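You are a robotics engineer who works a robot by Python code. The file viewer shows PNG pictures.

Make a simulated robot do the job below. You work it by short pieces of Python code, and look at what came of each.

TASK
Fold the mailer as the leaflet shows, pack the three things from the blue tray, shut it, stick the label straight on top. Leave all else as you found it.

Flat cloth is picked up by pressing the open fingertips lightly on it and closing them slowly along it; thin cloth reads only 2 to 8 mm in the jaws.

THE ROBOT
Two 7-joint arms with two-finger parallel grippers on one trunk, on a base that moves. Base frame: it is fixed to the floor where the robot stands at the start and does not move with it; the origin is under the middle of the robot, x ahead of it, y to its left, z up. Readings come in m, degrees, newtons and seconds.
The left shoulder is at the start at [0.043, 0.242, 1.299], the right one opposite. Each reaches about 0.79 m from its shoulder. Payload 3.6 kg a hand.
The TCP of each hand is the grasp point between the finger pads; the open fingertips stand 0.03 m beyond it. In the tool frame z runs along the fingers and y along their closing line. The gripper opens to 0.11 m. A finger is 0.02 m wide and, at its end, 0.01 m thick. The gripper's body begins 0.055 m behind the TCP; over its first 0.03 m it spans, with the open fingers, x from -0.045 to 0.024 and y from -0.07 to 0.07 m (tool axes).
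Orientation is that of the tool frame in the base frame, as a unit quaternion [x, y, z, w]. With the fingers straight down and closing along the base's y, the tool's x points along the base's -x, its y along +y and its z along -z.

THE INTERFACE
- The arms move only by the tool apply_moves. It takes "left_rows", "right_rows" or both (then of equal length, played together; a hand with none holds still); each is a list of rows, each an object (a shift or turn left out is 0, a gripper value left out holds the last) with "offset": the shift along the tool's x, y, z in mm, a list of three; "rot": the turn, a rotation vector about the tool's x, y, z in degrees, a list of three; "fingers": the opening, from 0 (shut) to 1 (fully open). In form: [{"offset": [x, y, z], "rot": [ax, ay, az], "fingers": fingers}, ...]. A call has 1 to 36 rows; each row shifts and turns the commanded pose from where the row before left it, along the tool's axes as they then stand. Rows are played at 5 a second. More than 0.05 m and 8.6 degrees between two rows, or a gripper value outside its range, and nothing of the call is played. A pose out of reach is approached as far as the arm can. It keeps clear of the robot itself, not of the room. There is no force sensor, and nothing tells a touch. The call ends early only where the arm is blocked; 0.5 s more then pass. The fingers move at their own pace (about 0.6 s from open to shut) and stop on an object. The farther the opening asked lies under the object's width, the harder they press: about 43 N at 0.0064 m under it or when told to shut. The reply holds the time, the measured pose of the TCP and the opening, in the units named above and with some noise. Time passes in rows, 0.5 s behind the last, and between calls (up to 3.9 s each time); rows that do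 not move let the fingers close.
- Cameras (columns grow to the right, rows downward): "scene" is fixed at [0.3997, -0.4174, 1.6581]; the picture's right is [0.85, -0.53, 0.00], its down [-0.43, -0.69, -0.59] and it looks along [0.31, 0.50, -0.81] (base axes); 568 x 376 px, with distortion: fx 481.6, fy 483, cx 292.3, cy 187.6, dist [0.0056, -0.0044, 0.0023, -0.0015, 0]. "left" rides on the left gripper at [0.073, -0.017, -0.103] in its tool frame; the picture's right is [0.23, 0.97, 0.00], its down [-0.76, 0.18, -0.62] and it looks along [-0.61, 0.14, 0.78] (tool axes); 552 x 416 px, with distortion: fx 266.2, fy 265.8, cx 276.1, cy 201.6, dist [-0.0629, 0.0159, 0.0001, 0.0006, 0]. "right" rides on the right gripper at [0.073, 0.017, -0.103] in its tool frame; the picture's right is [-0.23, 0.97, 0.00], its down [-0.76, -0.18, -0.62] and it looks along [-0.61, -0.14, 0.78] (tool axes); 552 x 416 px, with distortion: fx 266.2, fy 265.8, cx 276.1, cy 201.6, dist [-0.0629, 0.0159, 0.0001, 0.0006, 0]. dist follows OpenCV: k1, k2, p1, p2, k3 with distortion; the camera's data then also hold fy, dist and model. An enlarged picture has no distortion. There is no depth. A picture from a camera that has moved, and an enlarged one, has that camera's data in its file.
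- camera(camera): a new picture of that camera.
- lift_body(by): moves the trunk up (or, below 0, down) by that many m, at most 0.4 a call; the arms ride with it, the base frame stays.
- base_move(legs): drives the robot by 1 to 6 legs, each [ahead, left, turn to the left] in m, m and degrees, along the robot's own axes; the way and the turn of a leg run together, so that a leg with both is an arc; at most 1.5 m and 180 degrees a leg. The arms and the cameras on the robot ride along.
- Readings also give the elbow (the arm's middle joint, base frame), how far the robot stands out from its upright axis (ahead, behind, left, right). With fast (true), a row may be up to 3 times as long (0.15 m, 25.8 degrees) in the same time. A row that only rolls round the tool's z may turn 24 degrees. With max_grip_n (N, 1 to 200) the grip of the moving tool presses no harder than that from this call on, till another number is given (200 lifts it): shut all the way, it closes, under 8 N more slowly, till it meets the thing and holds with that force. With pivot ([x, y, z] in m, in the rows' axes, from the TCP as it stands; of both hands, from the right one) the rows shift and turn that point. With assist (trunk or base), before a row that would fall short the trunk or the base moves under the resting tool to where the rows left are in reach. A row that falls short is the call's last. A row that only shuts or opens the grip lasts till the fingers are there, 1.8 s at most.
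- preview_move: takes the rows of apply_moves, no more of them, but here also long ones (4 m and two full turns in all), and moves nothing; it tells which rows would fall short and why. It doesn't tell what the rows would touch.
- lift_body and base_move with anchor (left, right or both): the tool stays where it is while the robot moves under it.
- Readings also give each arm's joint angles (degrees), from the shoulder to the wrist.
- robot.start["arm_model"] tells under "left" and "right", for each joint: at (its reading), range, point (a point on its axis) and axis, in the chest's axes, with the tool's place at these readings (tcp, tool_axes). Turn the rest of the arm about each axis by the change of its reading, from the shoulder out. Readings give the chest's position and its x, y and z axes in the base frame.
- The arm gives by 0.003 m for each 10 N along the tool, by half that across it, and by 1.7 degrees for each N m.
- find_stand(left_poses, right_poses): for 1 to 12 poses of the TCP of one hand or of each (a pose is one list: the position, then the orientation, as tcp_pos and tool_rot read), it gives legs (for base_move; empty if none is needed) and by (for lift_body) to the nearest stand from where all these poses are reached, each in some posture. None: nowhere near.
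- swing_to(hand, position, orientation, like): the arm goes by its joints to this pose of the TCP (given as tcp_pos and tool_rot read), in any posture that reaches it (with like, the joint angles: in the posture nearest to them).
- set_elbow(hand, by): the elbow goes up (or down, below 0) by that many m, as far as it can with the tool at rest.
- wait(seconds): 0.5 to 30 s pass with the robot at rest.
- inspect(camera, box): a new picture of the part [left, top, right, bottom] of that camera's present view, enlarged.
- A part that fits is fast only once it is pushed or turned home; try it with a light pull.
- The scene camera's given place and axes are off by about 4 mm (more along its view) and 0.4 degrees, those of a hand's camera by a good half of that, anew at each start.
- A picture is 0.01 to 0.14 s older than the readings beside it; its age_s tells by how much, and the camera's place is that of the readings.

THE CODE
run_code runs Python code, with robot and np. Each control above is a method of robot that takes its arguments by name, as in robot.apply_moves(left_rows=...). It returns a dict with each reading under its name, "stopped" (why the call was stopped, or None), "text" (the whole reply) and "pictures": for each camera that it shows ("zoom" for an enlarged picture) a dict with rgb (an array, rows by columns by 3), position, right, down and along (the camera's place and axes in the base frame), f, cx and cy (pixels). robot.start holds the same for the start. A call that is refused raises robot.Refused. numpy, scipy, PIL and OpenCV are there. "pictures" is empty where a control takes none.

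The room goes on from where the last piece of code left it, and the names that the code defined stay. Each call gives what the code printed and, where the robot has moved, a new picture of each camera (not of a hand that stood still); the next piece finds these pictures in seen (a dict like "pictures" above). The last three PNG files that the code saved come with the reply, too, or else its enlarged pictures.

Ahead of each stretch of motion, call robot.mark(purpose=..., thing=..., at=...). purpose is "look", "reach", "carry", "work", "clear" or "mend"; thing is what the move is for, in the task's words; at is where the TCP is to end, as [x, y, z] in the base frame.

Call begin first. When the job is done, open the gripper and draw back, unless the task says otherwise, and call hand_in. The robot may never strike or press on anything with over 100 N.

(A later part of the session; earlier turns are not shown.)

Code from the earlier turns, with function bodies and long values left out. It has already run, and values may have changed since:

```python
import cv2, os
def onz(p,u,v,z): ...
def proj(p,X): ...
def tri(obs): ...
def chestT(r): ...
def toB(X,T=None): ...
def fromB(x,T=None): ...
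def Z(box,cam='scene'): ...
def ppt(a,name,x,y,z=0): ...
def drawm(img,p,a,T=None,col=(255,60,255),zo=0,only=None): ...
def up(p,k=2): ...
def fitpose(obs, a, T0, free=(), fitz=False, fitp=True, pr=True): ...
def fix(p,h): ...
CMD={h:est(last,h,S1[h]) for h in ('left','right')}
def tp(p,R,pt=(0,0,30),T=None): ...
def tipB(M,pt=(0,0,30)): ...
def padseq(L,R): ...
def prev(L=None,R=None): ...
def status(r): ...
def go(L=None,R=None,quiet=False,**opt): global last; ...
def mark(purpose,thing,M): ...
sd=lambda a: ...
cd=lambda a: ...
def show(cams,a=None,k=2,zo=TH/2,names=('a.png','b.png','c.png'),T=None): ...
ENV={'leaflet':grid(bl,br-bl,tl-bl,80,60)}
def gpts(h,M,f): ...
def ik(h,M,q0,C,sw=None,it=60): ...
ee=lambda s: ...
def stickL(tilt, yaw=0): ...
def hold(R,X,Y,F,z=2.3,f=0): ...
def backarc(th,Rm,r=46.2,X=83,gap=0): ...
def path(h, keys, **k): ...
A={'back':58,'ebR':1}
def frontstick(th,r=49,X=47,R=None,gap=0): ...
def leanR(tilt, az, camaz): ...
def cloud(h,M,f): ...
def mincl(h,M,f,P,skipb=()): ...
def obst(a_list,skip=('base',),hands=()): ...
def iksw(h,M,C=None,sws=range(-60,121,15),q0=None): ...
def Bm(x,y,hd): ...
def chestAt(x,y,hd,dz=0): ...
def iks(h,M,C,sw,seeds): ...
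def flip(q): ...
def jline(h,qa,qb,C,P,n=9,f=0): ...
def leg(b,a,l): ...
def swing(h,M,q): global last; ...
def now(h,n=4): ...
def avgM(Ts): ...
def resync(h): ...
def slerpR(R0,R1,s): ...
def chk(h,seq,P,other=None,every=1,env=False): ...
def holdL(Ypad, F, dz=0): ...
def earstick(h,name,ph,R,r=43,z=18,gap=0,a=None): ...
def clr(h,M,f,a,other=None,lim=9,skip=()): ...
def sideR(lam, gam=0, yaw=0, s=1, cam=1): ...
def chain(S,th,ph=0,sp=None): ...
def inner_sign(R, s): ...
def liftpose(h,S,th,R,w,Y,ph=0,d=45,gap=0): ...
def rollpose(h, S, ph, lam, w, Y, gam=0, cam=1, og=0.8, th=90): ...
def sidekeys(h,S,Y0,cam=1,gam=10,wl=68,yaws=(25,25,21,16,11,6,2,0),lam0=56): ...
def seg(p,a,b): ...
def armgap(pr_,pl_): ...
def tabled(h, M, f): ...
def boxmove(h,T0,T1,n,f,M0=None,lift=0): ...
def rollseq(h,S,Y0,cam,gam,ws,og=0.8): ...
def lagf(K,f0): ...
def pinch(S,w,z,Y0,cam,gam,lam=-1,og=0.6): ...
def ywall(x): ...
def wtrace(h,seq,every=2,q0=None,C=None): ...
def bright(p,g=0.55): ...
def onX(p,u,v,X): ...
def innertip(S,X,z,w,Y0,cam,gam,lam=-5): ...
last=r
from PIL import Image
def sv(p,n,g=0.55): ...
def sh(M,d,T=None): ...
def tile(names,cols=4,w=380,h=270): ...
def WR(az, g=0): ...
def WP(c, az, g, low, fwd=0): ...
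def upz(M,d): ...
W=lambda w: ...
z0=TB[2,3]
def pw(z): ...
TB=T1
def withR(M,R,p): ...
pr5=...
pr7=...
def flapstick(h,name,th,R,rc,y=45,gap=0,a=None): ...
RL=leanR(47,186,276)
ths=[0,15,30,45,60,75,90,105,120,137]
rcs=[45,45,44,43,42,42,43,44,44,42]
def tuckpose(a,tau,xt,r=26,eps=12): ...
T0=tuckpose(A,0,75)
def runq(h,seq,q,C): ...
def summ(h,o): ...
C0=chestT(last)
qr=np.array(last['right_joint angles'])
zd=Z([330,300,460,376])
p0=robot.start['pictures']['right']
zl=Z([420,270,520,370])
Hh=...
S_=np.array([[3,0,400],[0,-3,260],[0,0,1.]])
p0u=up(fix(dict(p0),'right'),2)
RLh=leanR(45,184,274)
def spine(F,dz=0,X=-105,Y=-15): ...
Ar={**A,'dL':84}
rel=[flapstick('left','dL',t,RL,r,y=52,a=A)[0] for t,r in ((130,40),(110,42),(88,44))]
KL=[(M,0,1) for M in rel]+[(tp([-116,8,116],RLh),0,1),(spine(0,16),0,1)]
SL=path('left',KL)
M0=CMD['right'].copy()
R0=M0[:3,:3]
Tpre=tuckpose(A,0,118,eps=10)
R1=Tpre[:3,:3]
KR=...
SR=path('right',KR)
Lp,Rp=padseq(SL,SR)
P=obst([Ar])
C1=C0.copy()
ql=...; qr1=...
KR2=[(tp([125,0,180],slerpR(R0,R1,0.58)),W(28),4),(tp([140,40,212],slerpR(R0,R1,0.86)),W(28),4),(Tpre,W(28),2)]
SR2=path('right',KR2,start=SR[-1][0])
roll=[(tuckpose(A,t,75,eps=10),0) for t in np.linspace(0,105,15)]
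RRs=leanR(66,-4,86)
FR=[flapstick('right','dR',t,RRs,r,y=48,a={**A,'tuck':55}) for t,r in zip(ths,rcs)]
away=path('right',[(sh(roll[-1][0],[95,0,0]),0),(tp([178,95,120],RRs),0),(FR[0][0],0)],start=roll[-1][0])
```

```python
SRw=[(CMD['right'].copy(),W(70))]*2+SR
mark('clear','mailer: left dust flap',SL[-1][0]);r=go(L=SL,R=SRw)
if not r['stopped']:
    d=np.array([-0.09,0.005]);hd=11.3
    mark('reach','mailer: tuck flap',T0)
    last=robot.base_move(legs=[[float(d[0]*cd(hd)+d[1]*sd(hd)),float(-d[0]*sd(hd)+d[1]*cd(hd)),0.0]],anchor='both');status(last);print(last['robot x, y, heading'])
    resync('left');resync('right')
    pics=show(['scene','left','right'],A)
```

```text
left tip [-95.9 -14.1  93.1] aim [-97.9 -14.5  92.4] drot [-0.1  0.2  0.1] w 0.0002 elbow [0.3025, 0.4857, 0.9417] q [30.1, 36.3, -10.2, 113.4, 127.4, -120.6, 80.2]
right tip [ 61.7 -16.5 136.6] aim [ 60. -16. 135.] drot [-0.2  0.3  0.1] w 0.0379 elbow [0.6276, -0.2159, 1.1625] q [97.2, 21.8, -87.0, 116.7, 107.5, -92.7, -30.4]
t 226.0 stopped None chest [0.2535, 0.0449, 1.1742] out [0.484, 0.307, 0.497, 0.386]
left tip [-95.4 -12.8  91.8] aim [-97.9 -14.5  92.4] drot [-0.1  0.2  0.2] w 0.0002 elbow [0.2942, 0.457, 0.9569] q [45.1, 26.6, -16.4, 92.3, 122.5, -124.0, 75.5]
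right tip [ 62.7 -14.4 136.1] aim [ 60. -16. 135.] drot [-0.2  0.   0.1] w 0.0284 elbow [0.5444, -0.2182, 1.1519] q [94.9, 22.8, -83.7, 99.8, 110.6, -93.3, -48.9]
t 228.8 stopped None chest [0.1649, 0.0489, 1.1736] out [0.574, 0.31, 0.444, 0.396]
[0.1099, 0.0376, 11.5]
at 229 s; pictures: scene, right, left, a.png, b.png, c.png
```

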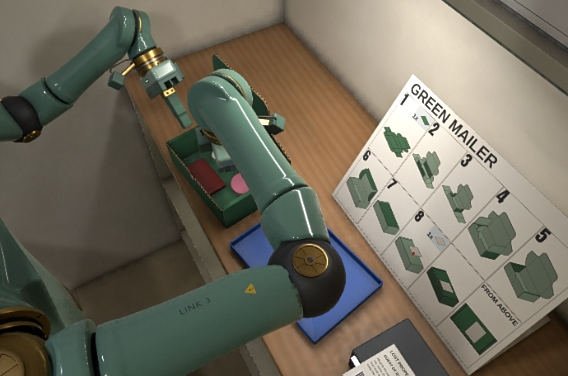

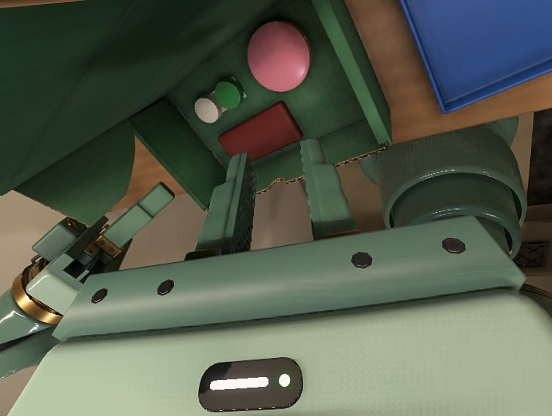

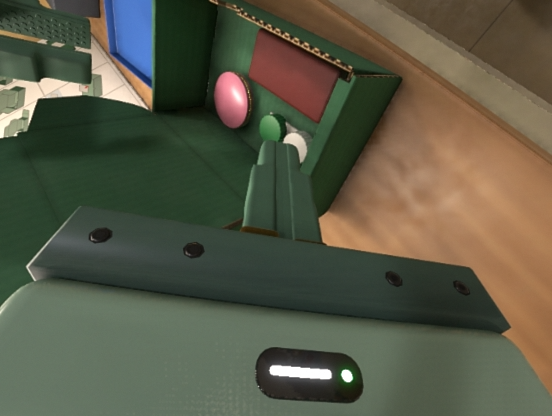

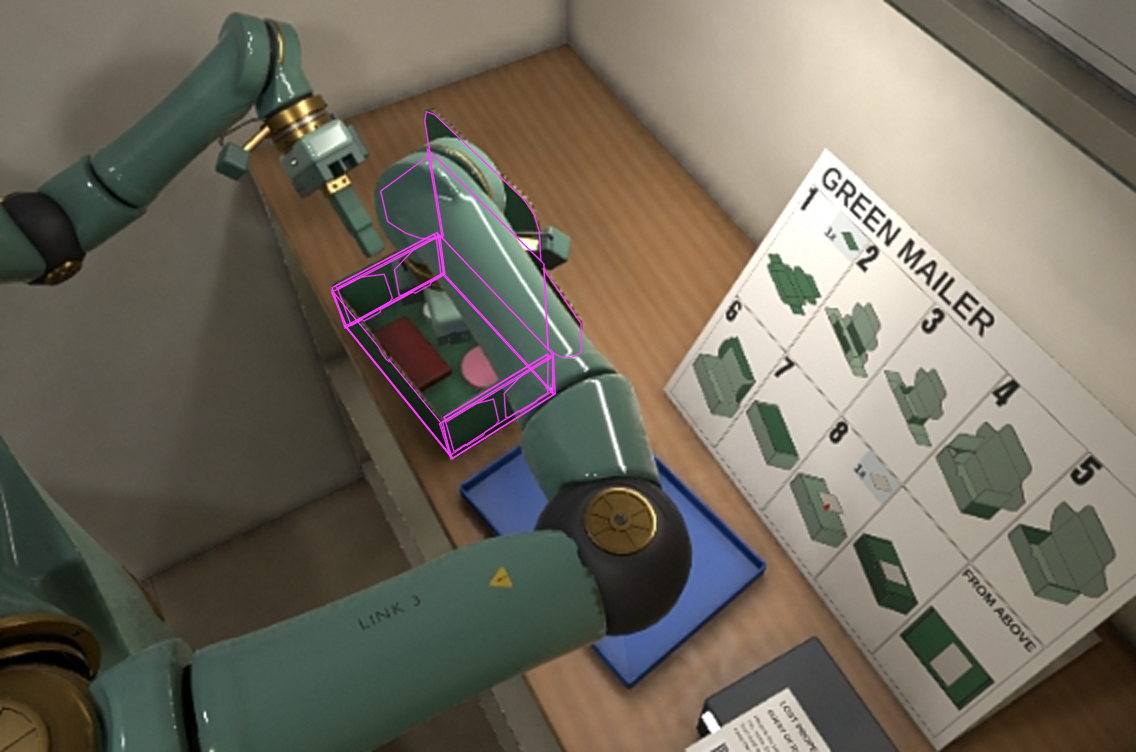

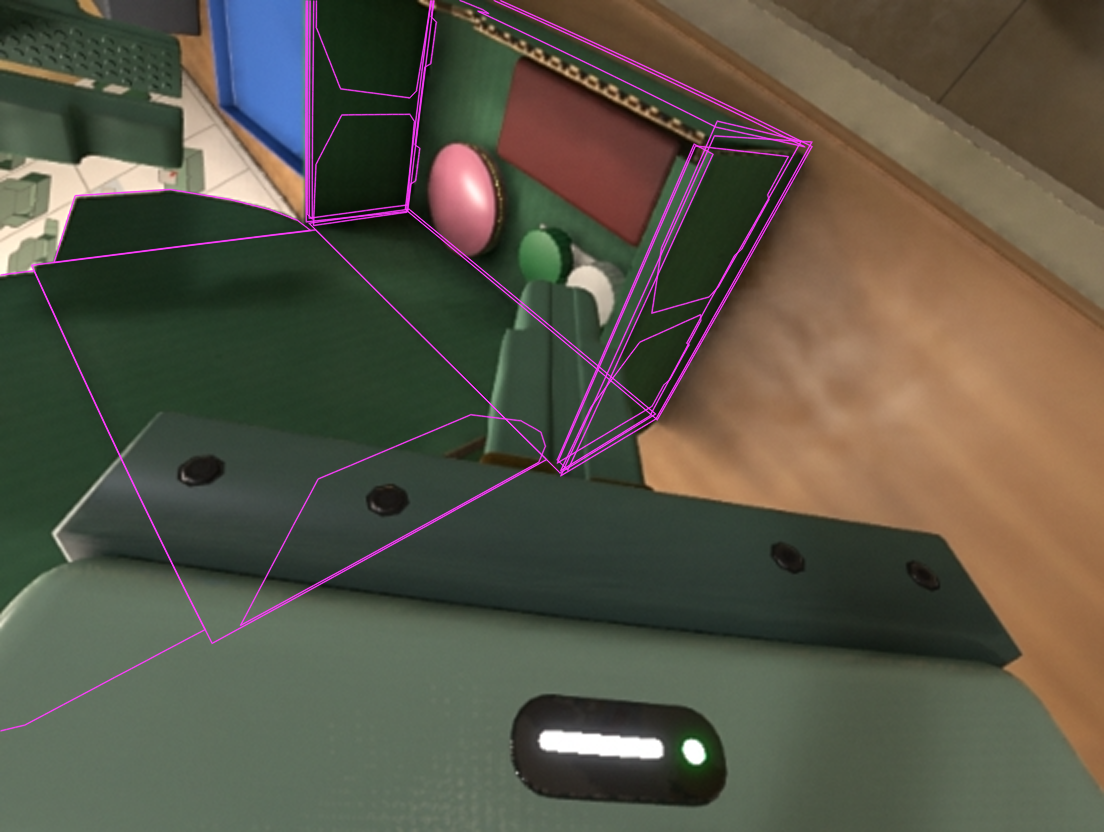

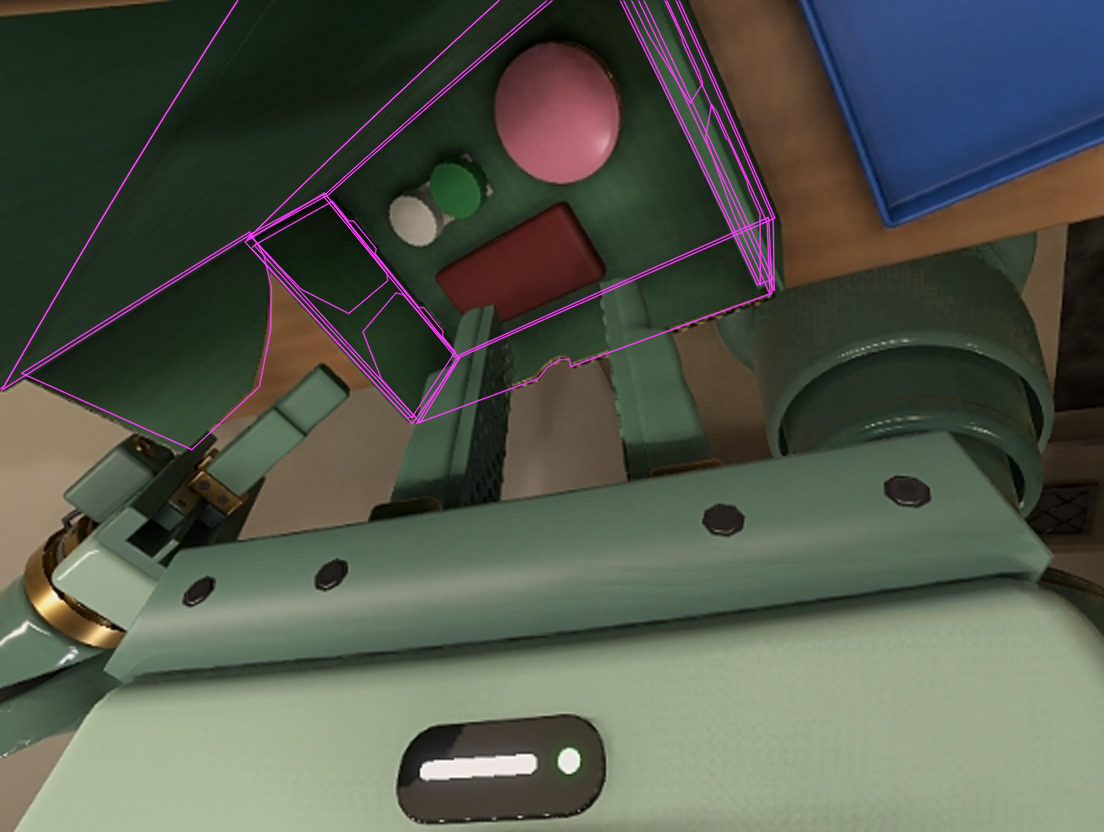

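```python
ps2,pl2,pr2=pics
def edged(p,a,name,pts2,uv):
    P=np.array([ppt(a,name,x,y) for x,y in pts2]);Q=np.vstack([np.linspace(P[i],P[i+1],40) for i in range(len(P)-1)])
    U=np.vstack([proj(p,fromB(q)) for q in Q]);return [round(float(np.linalg.norm(U-np.array(w),axis=1).min()),1) for w in uv]
for t in (72,75,78,81,84): print(t,edged(pl2,{**A,'dL':t},'dL',[(-41,30),(-57,55),(-57,97)],[(449,456),(483,440)]))
obs=[(pr2,193,449,'dL',-57,97,0),(pr2,260,386,'dL',-57,55,0),(pl2,76,196,'dR',57,97,0),(pl2,34,265,'lid',97,124.5,0),(ps2,431,111,'tuck',-70.5,59,0),(pl2,705,140,'front',-105,-65.5,0),(pr2,570,365,'front',10,-65.5,0)]
_,a1=fitpose(obs,A,TB,free=['back','lid','dL','front','dR'],fitp=False)
zb=Z([270,40,420,230],'left');Image.fromarray(drawm(bright(zb,0.6).copy(),zb,A,zo=1.15)).save('a.png');sv(zb,'b.png',0.6)
```

```text
72 [19.1, 18.3]
75 [7.2, 6.9]
78 [4.7, 4.5]
81 [15.6, 14.4]
84 [26.2, 21.4]
d [0. 0. 0. 0.] C [0.6078 0.1961 0.8303] ang 6.0 {'back': np.float64(87.4), 'lid': np.float64(3.3), 'dL': np.float64(84.4), 'front': np.float64(89.8), 'dR': np.float64(1.8)} res [ 0.2  0.1 -0.2 -0.2 -0.4  0.1 -1.1 -0.1  1.9  3.1  1.5 -0.9 -1.1 -1.2]
at 229 s; pictures: a.png, b.png
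```

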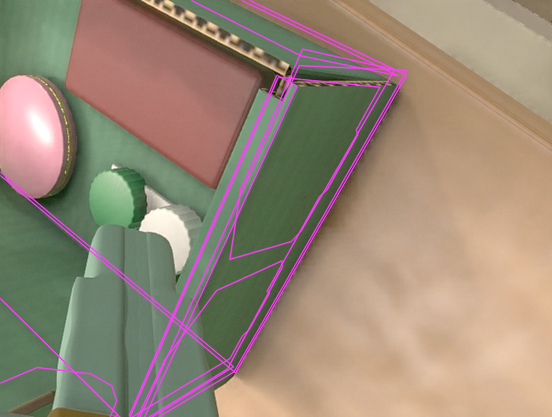

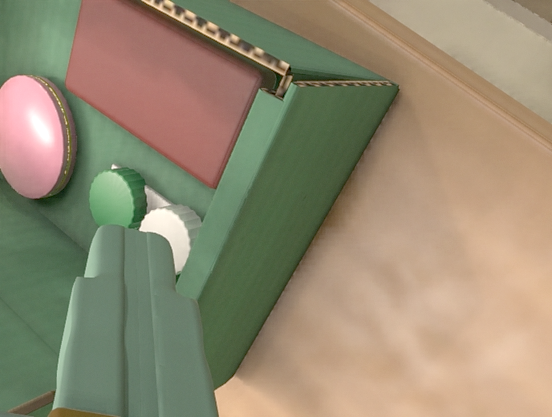

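```python
si=[toB(onz(zb,u,v,z0+0.0690)).round(1) for u,v in [(261,89),(176,288)]];so=[toB(onz(zb,u,v,z0+0.0690)).round(1) for u,v in [(283,100),(197,296)]];print(si,so)
A.update(back=87.6,lid=2.6,dL=79.0,front=88.5,dR=1.8)
Xs=(si[1][0]+so[1][0])/2-1.0;print(Xs)
def spine(F,dz=0,X=None,Y=-15): return hold(RLh,Xs if X is None else X,Y,F,z=69.3+dz)
SL=path('left',[(spine(0,5),0,2),(spine(0,0),0,1),(spine(12),0,1),(spine(24),0,1)])
Tpre=tuckpose(A,0,116,eps=10);R1=Tpre[:3,:3];Rn=CMD['right'][:3,:3]
KR2=[(tp([125,-4,180],slerpR(Rn,R1,0.42)),W(28),5),(tp([138,38,212],slerpR(Rn,R1,0.82)),W(28),5),(Tpre,W(28),2)]
SR2=path('right',KR2);P=obst([A]);chk('right',SR2,P,env=True);wtrace('right',SR2,4)
print(clr('left',spine(0),0,A,lim=12))
```

```text
[array([-100.3,  -57.2,   69. ]), array([-100.1,    2.1,   69. ])] [array([-106.8,  -57.5,   69. ]), array([-107.6,   -0.4,   69. ])]
-104.85
right 0:38.4rail/z137/e124 1:31.1rail/z144/e126 2:41.0rail/z151/e131 3:50.2tip-/z158/e137 4:45.8tip-/z165/e144 5:41.0tip-/z172/e150 6:36.2tip-/z179/e155 7:33.2tip-/z172/e147 8:32.9tip-/z164/e138 9:35.0tip-/z157/e127 10:36.8tip-/z153/e119 11:31.6tip-/z150/e112 12:26.4tip+/z147/e107
0 [ 93.  28. -81. 101. 115. -91. -50.] wall w/e/g [431. 135. 427.] elb [ 0.54 -0.25  1.15]  
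4 [ 86.  41. -71.  98. 132. -81. -54.] wall w/e/g [324.  63. 316.] elb [ 0.51 -0.32  1.12]  
8 [ 77.  44. -64.  89. 147. -73. -56.] wall w/e/g [266.  46. 264.] elb [ 0.5  -0.33  1.09]  
12 [ 71.  41. -60.  84. 154. -61. -55.] wall w/e/g [267.  61. 277.] elb [ 0.49 -0.32  1.06]  
{'tip+|efL': 6.7, 'tip+|oL': 1.0, 'tip+|sL': 0.4, 'tip+|iL': 1.6, 'tip-|oL': 11.0, 'tip-|sL': 7.6, 'tip-|iL': 7.6}
at 229 s; pictures: none, as the robot has not moved
```

```python
mark('reach','mailer: tuck flap',tuckpose(A,0,75,eps=10));r=go(L=SL,R=SR2);resync('right')
pics=show(['scene','left','right'],A)
```

```text
left tip [-96.5 -15.2  75. ] aim [-96.  -14.4  71. ] drot [ 0.1 -0.1  0.2] w 0.0002 elbow [0.2841, 0.453, 0.9482] q [42.6, 25.9, -15.4, 91.8, 120.3, -122.7, 72.2]
right tip [116.   63.3 224.7] aim [116.   66.2 224.8] drot [ 0.1 -0.1  0.2] w 0.0284 elbow [0.4883, -0.3118, 1.0457] q [65.6, 38.0, -50.5, 84.1, 147.6, -65.2, -49.3]
t 231.7 stopped None chest [0.1645, 0.0487, 1.1744] out [0.622, 0.31, 0.441, 0.495]
at 232 s; pictures: scene, right, left, a.png, b.png, c.png
```

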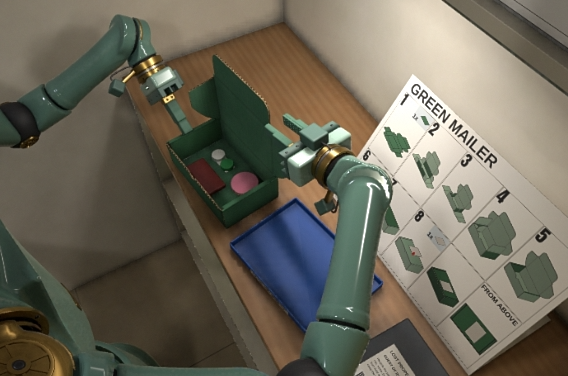

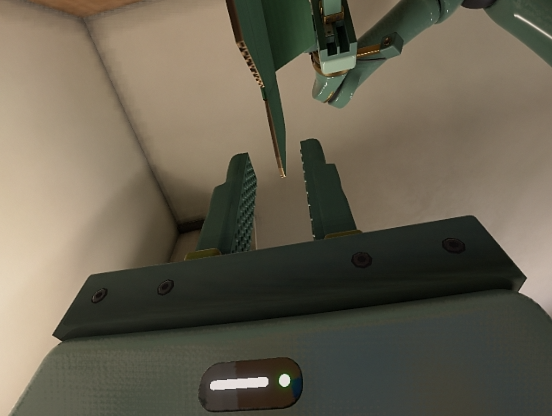

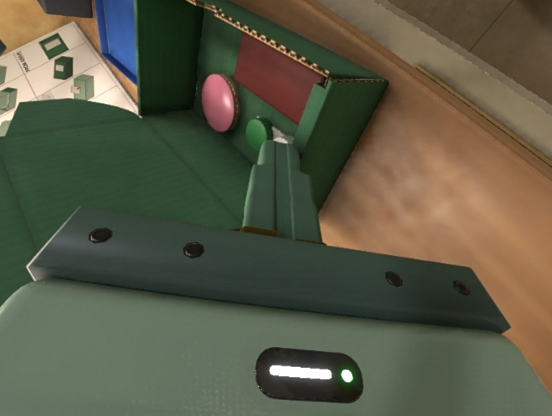

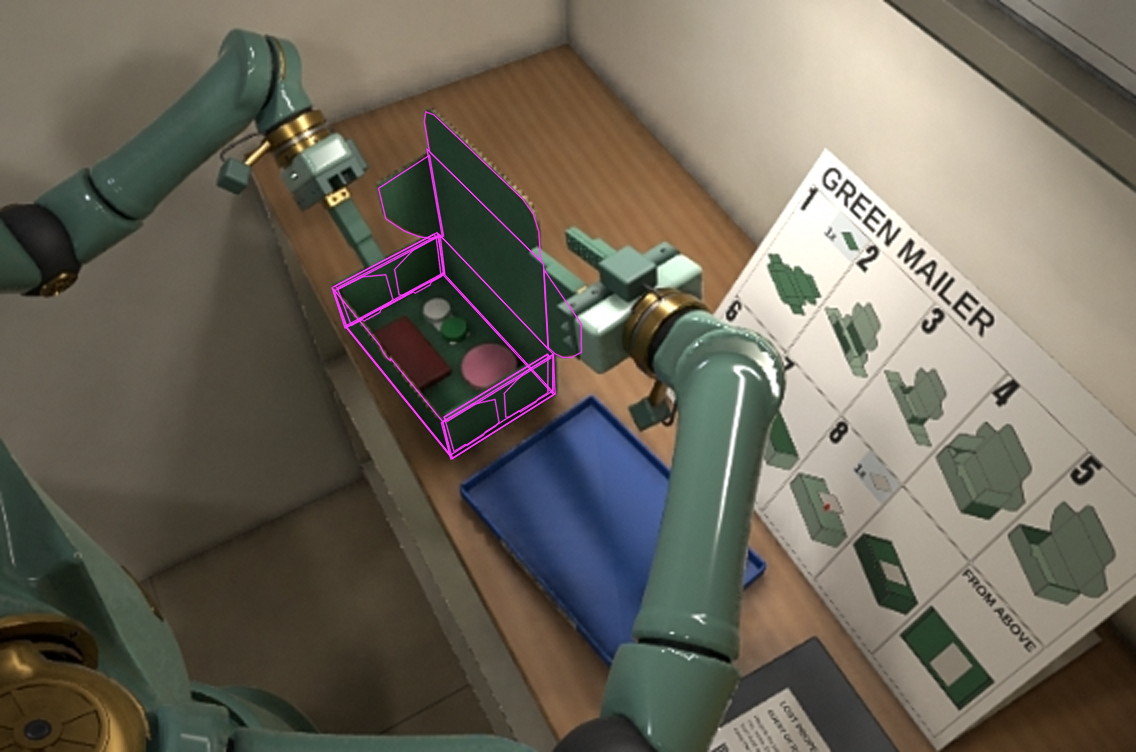

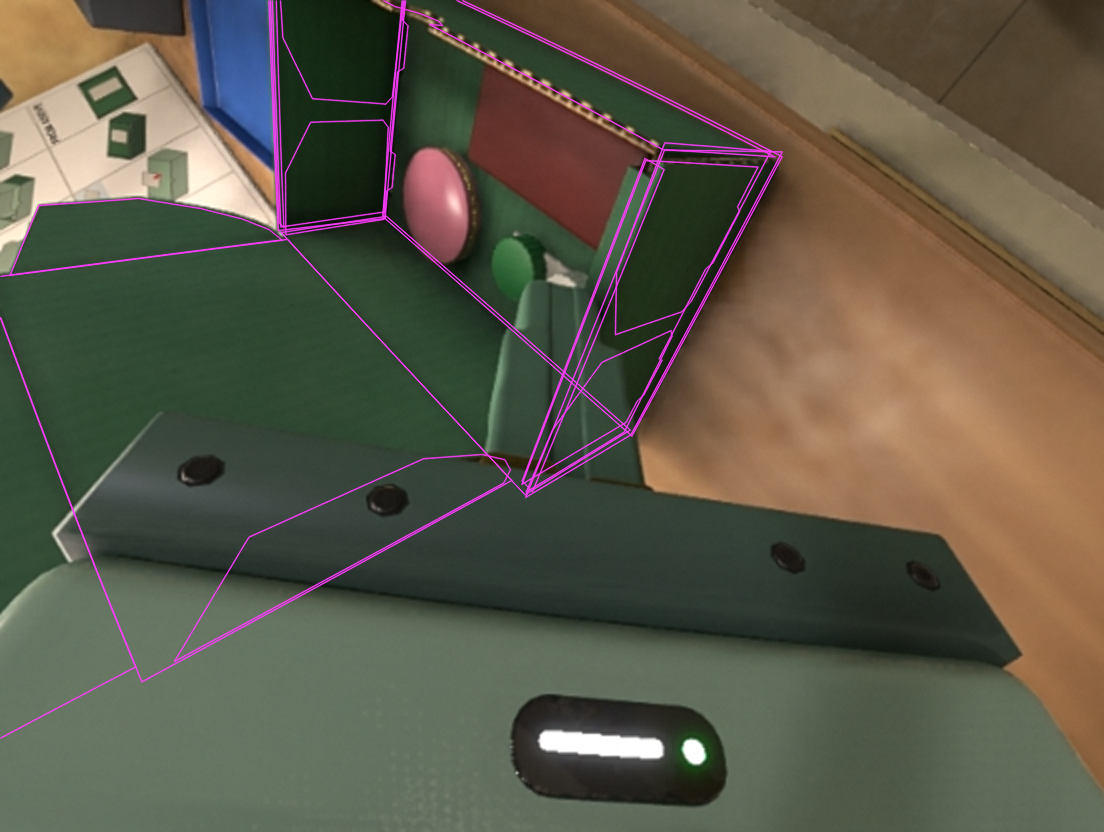

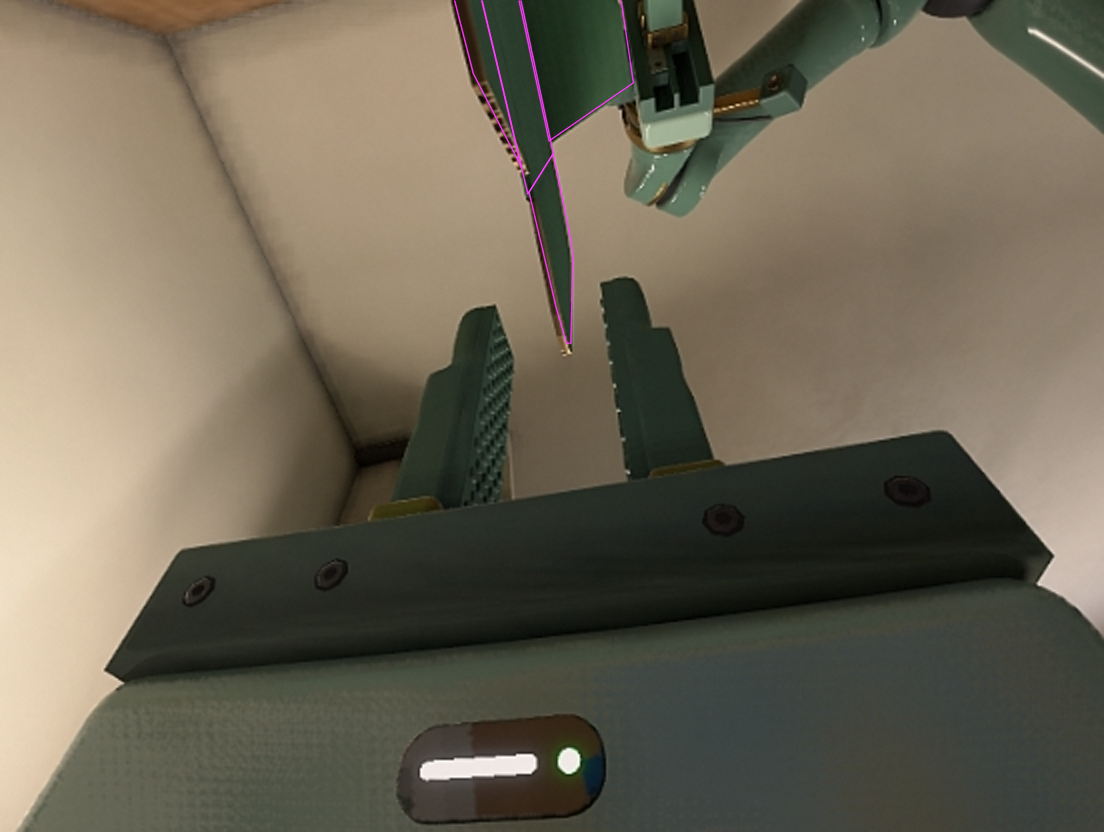

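```python
za=Z([230,55,322,125],'right');sv(za,'a.png',0.6)
zs=Z([200,45,300,145]);sv(zs,'b.png',0.6)
Image.fromarray(np.hstack([drawm(bright(za,0.6).copy(),za,A,zo=0),cv2.copyMakeBorder(drawm(bright(zs,0.6).copy(),zs,A,zo=0),0,40,0,0,0)])).save('c.png')
```

```text
at 232 s; pictures: a.png, b.png, c.png
```

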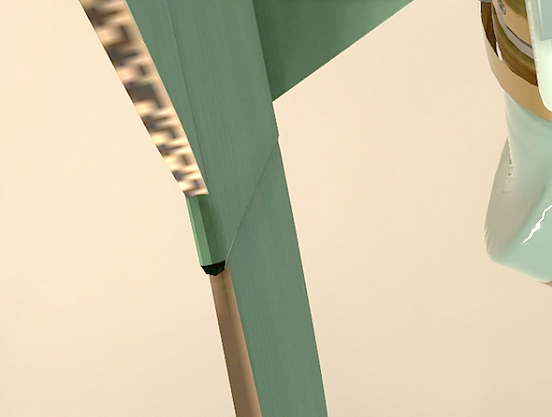

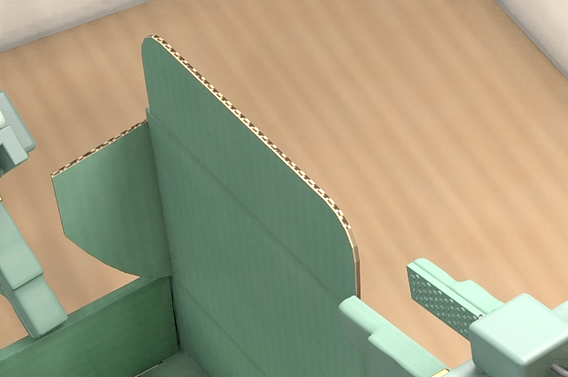

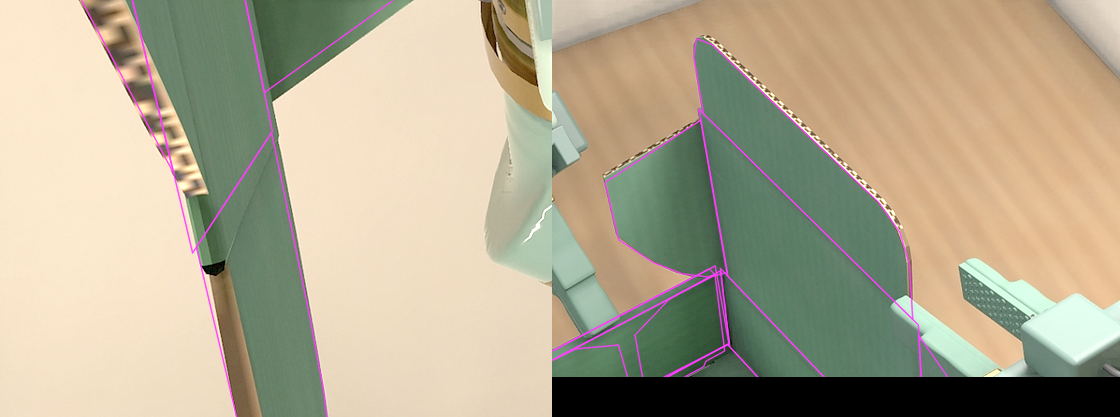

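```python
kR=onX(za,213,266,97);kL=onX(za,277,137,-97);print(kR,kL,'model',ppt(A,'lid',97,124.5).round(1),'scene left',onX(zs,147,108,-97), 'tri',toB(tri([(za,277,137),(zs,147,109)])[0]).round(1))
ENV['disp']=np.array([(x,y,z) for x in np.arange(0.572,0.74,0.01) for y in np.arange(-0.39,-0.259,0.01) for z in (0.92,)]+[(x,-0.262,z) for x in np.arange(0.607,0.74,0.01) for z in np.arange(0.83,0.92,0.01)])
def armenv(h,o):
    out=[]
    for q,e,pts in o:
        seg=np.vstack([np.linspace(pts[1],pts[3],12),np.linspace(pts[3],pts[4],4),np.linspace(pts[4],pts[5],10)])
        out.append(round(min(np.linalg.norm(seg[:,None]-ENV[k][None],axis=2).min() for k in ('disp','leaflet','tray'))*1000))
    return out
dK=np.array([0,kR[1]-ppt(A,'lid',97,124.5)[1],1.3]);print(dK)
def TP(t,xt=75): return sh(tuckpose(A,t,xt,eps=10),dK)
S0=path('right',[(TP(0,88),W(28),1),(TP(0),W(28),1),(TP(0),0,1)])
roll=[(TP(t),0) for t in np.linspace(0,105,15)[1:]]
o=runq('right',S0+roll,np.array(last['right_joint angles']),chestT(last));print(summ('right',o),armenv('right',o))
print(prev(R=S0+roll))
```

```text
[ 97.   64.6 193.3] [-97.   65.6 193. ] model [ 97.   66.3 191.6] scene left [-97.   66.7 191.8] tri [-95.1  65.6 192.9]
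[ 0.     -1.7292  1.3   ]
mg 19 wall 85 zmin 0.92 |q6|min 52 q0 [ 66.  35. -52.  83. 144. -62. -49.] q1 [  38.   21.  -25.   94.  123.  -59. -153.] err 0.0000 [127, 125, 125, 121, 117, 112, 106, 100, 95, 89, 85, 83, 82, 83, 86, 89, 92]
right_rows 17 max step 28.3 7.5
every row is in reach
None
at 232 s; pictures: scene
```

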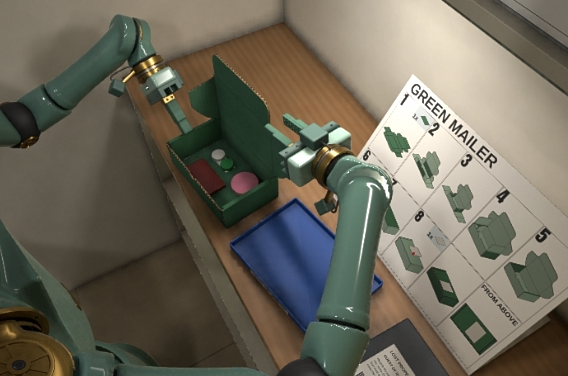

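```python
mark('reach','mailer: tuck flap',TP(0));r=go(R=S0,max_grip_n=200)
if 0.0005<r['right_width']<0.004:
    mark('work','mailer: tuck flap',TP(105));go(R=roll[:7])
    pics=show(['scene','left','right'],{**A,'tuck':52.5})
```

```text
left tip [-96.8 -15.3  74.9] aim [-96.  -14.4  71. ] drot [ 0.1 -0.1  0.2] w 0.0002 elbow [0.2841, 0.453, 0.9482] q [42.6, 26.0, -15.4, 91.8, 120.3, -122.7, 72.2]
right tip [ 75.   66.4 220.3] aim [ 75.   64.5 218.9] drot [ 0.1 -0.1 -0. ] w 0.0017 elbow [0.4978, -0.2819, 1.0345] q [66.6, 32.5, -52.2, 82.3, 142.6, -61.4, -48.6]
t 233.0 stopped None chest [0.1645, 0.0485, 1.1743] out [0.628, 0.31, 0.441, 0.469]
left tip [-96.2 -15.6  75.2] aim [-96.  -14.4  71. ] drot [ 0.1 -0.2  0.2] w 0.0002 elbow [0.2888, 0.4544, 0.9512] q [42.6, 25.9, -15.4, 91.9, 120.3, -122.6, 72.3]
right tip [ 74.8  45.5 209. ] aim [ 75.   43.9 208.6] drot [-0.1 -0.3 -0.2] w 0.0017 elbow [0.4576, -0.295, 0.9822] q [51.5, 31.8, -39.3, 96.1, 123.1, -52.8, -92.8]
t 234.8 stopped None chest [0.1641, 0.0489, 1.174] out [0.594, 0.31, 0.441, 0.468]
at 235 s; pictures: scene, right, a.png, b.png, c.png
```

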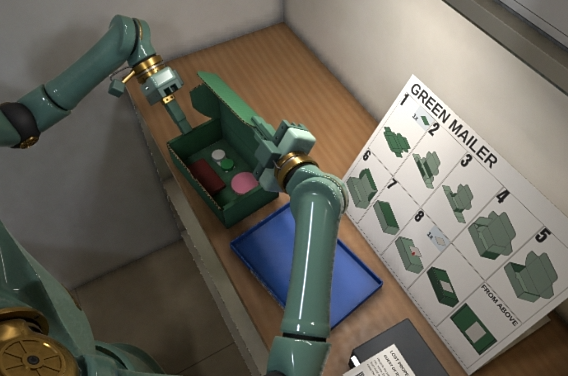

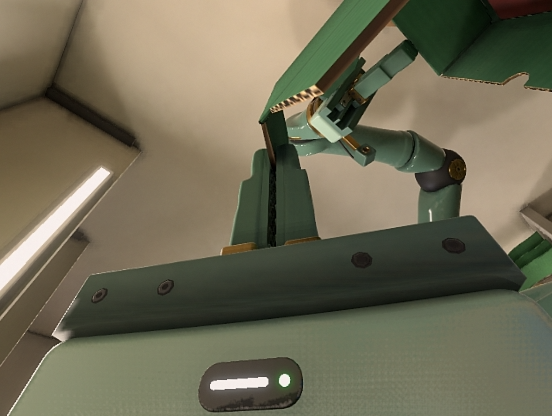

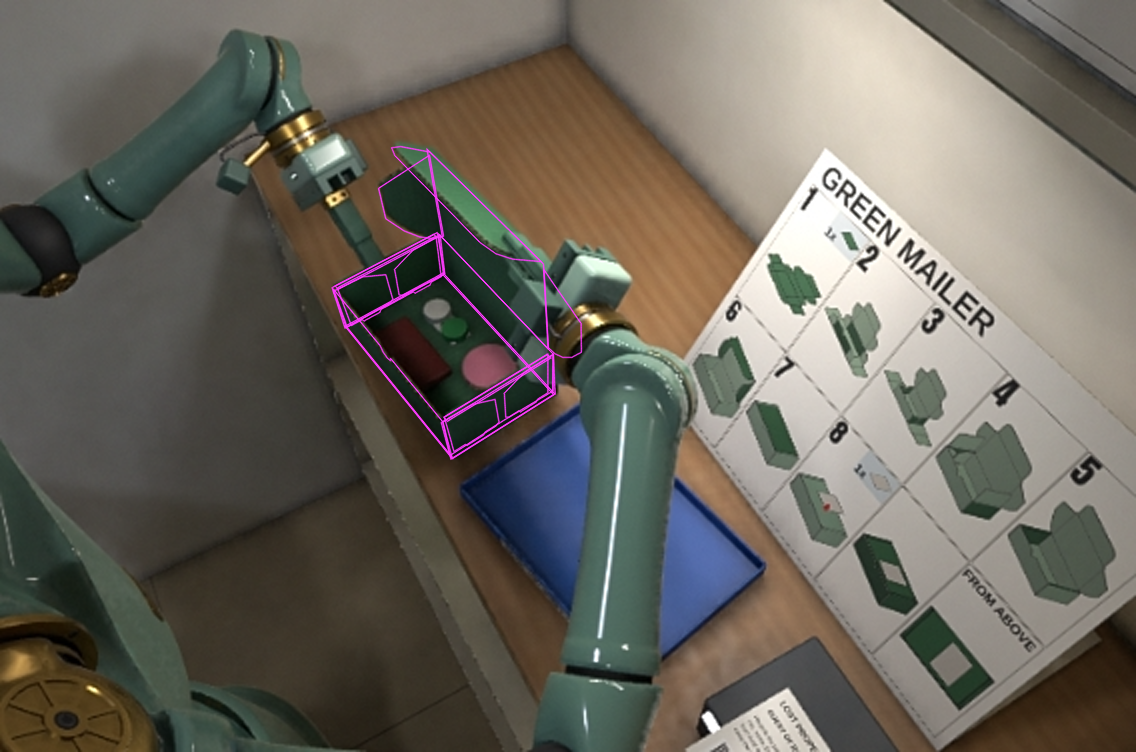

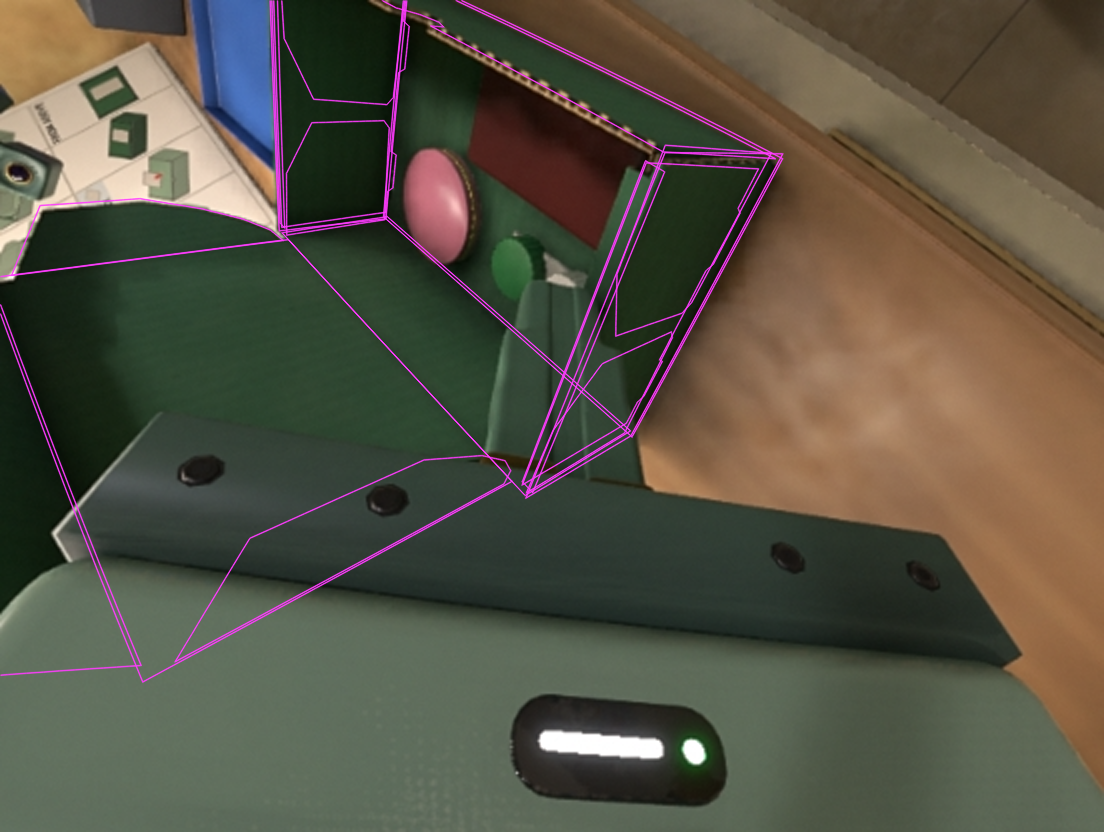

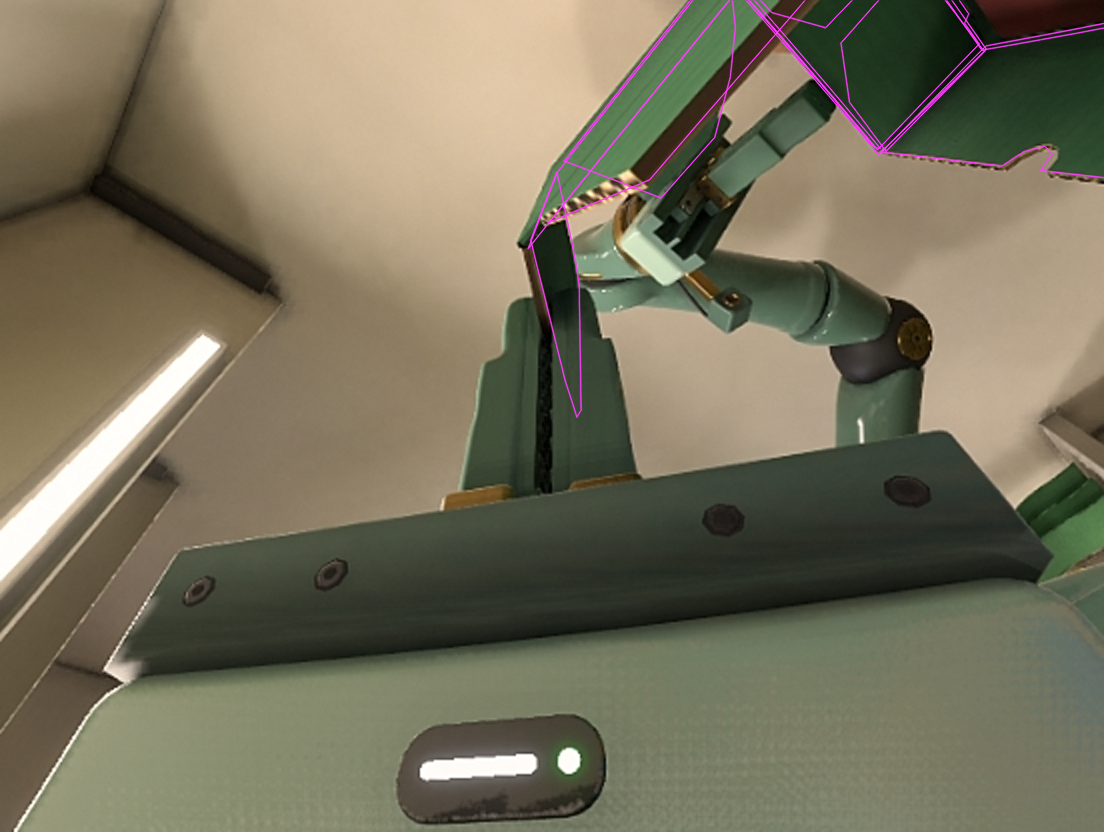

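```python
mark('work','mailer: tuck flap',TP(105));go(R=roll[7:])
pics=show(['scene','right'],{**A,'tuck':105})
At={**A,'tuck':56}
RRs=leanR(64,-4,86)
FR=[flapstick('right','dR',t,RRs,r,y=46,a=At) for t,r in zip([0,15,30,45,60,75,90,105,120,135],rcs)]
Mb,_=flapstick('right','dR',0,RRs,45,y=46,gap=6,a=At);pb=tipB(Mb);print(pb)
M0=CMD['right'].copy();Rn=M0[:3,:3]
def along(M,d): M=M.copy();M[:3,3]+=M[:3,2]*d/1000;return M
KR=[(M0,W(10),1),(along(M0,-14),W(10),1),(along(M0,-36),W(10),1),(tp([136,58,198],slerpR(Rn,RRs,0.2)),0,1),(tp([146,86,186],slerpR(Rn,RRs,0.45)),0,1),(tp([146,pb[1]+3,152],slerpR(Rn,RRs,0.72)),0,1),(Mb,0,2)]
SR=path('right',KR);chk('right',SR[2:],obst([At]),env=True)
o=runq('right',SR+[(M,0) for M,_ in FR],np.array(last['right_joint angles']),chestT(last));print(summ('right',o),armenv('right',o))
for M,a in FR: print(tipB(M).round(1),clr('right',M,0,a,lim=12,skip=('dR',)))
```

```text
left tip [-95.4 -15.6  75.6] aim [-96.  -14.4  71. ] drot [ 0.2 -0.3  0. ] w 0.0002 elbow [0.2888, 0.4544, 0.9512] q [42.6, 25.8, -15.4, 91.9, 120.4, -122.7, 72.2]
right tip [ 75.7  41.8 185.5] aim [ 75.   39.5 186.1] drot [-0.4 -0.3  0.4] w 0.0017 elbow [0.416, -0.2478, 0.9255] q [38.1, 20.7, -24.1, 93.6, 122.7, -60.8, -152.6]
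t 236.6 stopped None chest [0.1647, 0.0487, 1.1741] out [0.617, 0.31, 0.44, 0.412]
[142.      84.6687 113.1549]
right 0:19.2tip+/z116/e73 1:16.1tip+/z128/e76 2:17.9tip+/z139/e77 3:14.7tip+/z139/e65 4:12.3tip+/z131/e58 5:11.2tip-/z120/e51 6:10.8tip-/z109/e44 7:9.0tip-/z96/e38
mg 19 wall 70 zmin 0.92 |q6|min 60 q0 [  37.   21.  -24.   94.  122.  -60. -153.] q1 [  51.   29.  -43.   93.  111.  -68. -119.] err 0.0001 [94, 87, 77, 70, 69, 76, 78, 79, 80, 80, 79, 79, 79, 80, 81, 81, 81, 82, 83, 85]
[142.   78.7 113.1] {}
[143.4  65.9 113.1] {}
[140.9  54.7 113.1] {}
[134.2  43.  113. ] {}
[125.1  34.3 113. ] {}
[115.4  28.  113. ] {}
[102.3  23.6 112.9] {}
[ 92.   22.4 112.9] {}
[ 81.3  24.9 112.9] {}
[ 73.7  30.5 113. ] {}
at 237 s; pictures: scene, right, a.png, b.png
```

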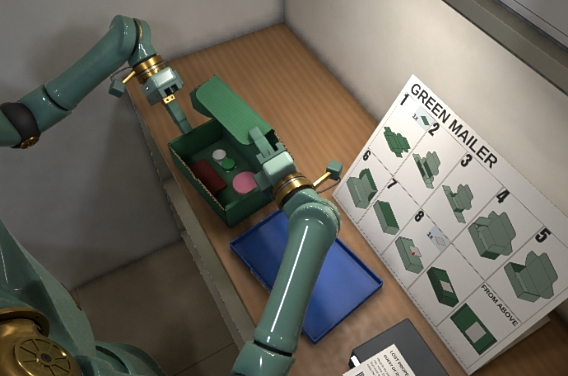

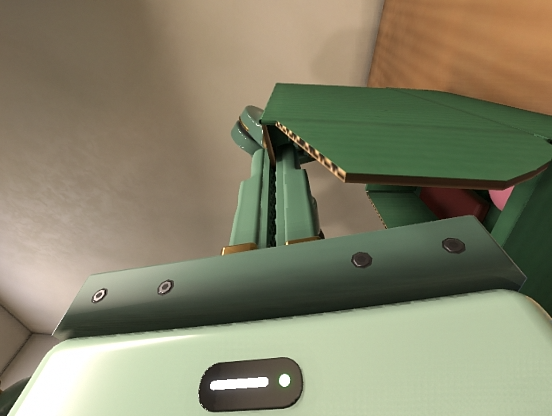

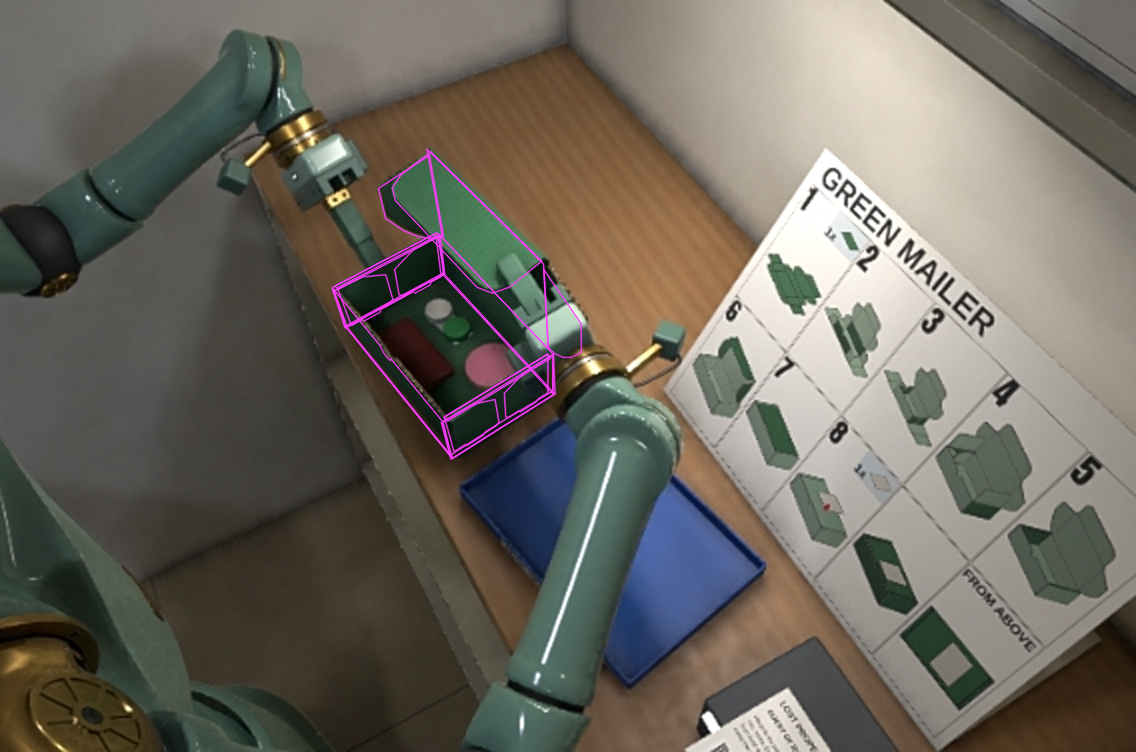

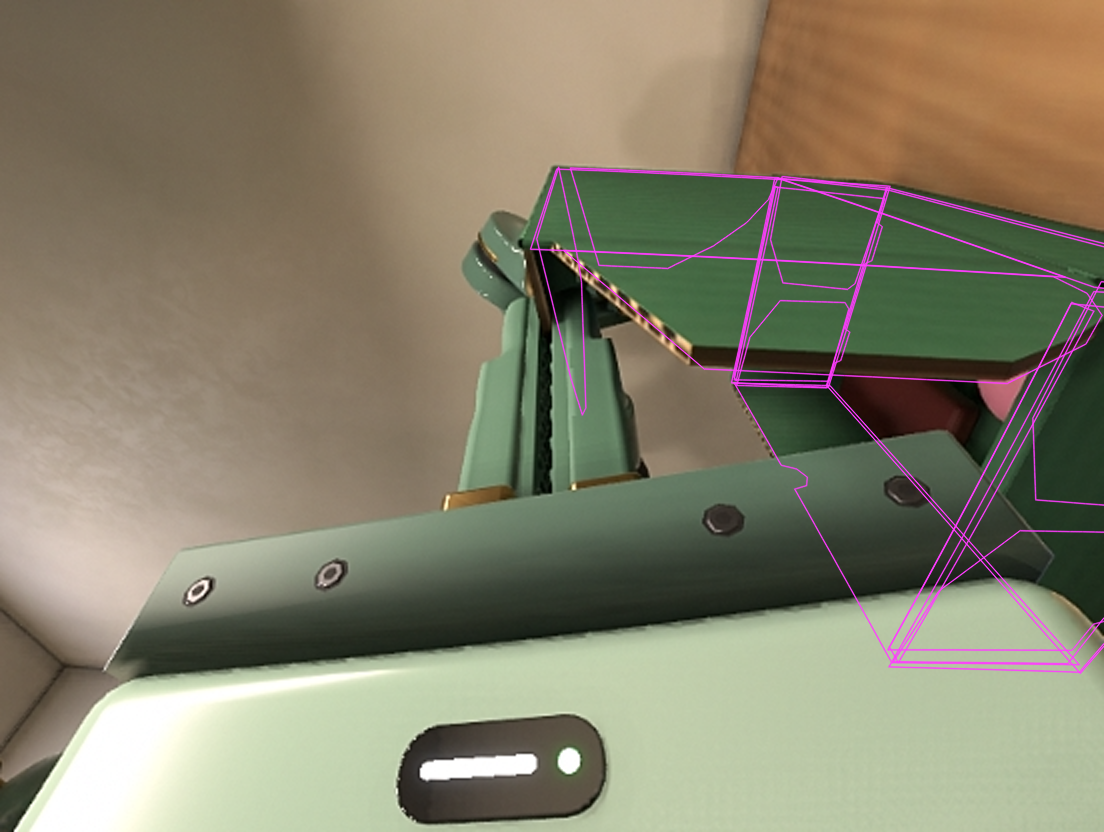

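```python
RRs=leanR(54,-4,86)
FR=[flapstick('right','dR',t,RRs,r,y=48,a=At) for t,r in zip([0,15,30,45,60,75,90,105,120,135],rcs)]
Mb,_=flapstick('right','dR',0,RRs,45,y=48,gap=6,a=At);pb=tipB(Mb);print(pb)
KR=[(M0,W(10),1),(along(M0,-14),W(10),1),(along(M0,-30),W(10),1),(tp([116,42,194],slerpR(Rn,RRs,0.18)),W(10),1),(tp([126,60,201],slerpR(Rn,RRs,0.36)),0,1),(tp([136,82,196],slerpR(Rn,RRs,0.54)),0,1),(tp([141,pb[1]+4,170],slerpR(Rn,RRs,0.72)),0,1),(tp([142,pb[1]+3,140],slerpR(Rn,RRs,0.88)),0,1),(Mb,0,1)]
SR=path('right',KR);print(len(SR));chk('right',SR[2:],obst([At]),env=True)
o=runq('right',SR+[(M,0) for M,_ in FR],np.array(last['right_joint angles']),chestT(last));print(summ('right',o),armenv('right',o))
print([clr('right',M,0,a,lim=12,skip=('dR',)) for M,a in FR])
if min(armenv('right',o))>=74:
    mark('reach','mailer: right dust flap',Mb);go(R=SR);resync('right')
    pics=show(['scene','left','right'],At)
```

```text
[142.      84.6687 115.1549]
9
right 0:15.1tip-/z116/e73 1:12.1tip+/z137/e91 2:17.7tip+/z156/e101 3:16.8tip+/z163/e83 4:13.3tip+/z150/e68 5:11.4tip-/z131/e57 6:9.0tip+/z107/e50
mg 19 wall 70 zmin 0.92 |q6|min 60 q0 [  37.   21.  -24.   94.  122.  -60. -153.] q1 [  59.   30.  -49.   94.  107.  -74. -107.] err 0.0001 [94, 87, 79, 76, 86, 103, 110, 111, 109, 107, 106, 105, 104, 104, 104, 104, 105, 106, 106]
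[{}, {}, {}, {}, {}, {}, {}, {}, {}, {}]
left tip [-95.7 -15.8  75.6] aim [-96.  -14.4  71. ] drot [ 0.1 -0.2  0.1] w 0.0002 elbow [0.2888, 0.4544, 0.9512] q [42.6, 25.9, -15.4, 91.9, 120.4, -122.7, 72.3]
right tip [145.6  84.9 113.2] aim [142.   84.7 115.2] drot [0.  0.  0.1] w 0.0001 elbow [0.4853, -0.2867, 1.021] q [61.6, 32.7, -44.7, 80.1, 119.9, -81.5, -120.1]
t 239.1 stopped None chest [0.1646, 0.0483, 1.1744] out [0.671, 0.31, 0.441, 0.472]
at 239 s; pictures: scene, right, a.png, b.png, c.png
```

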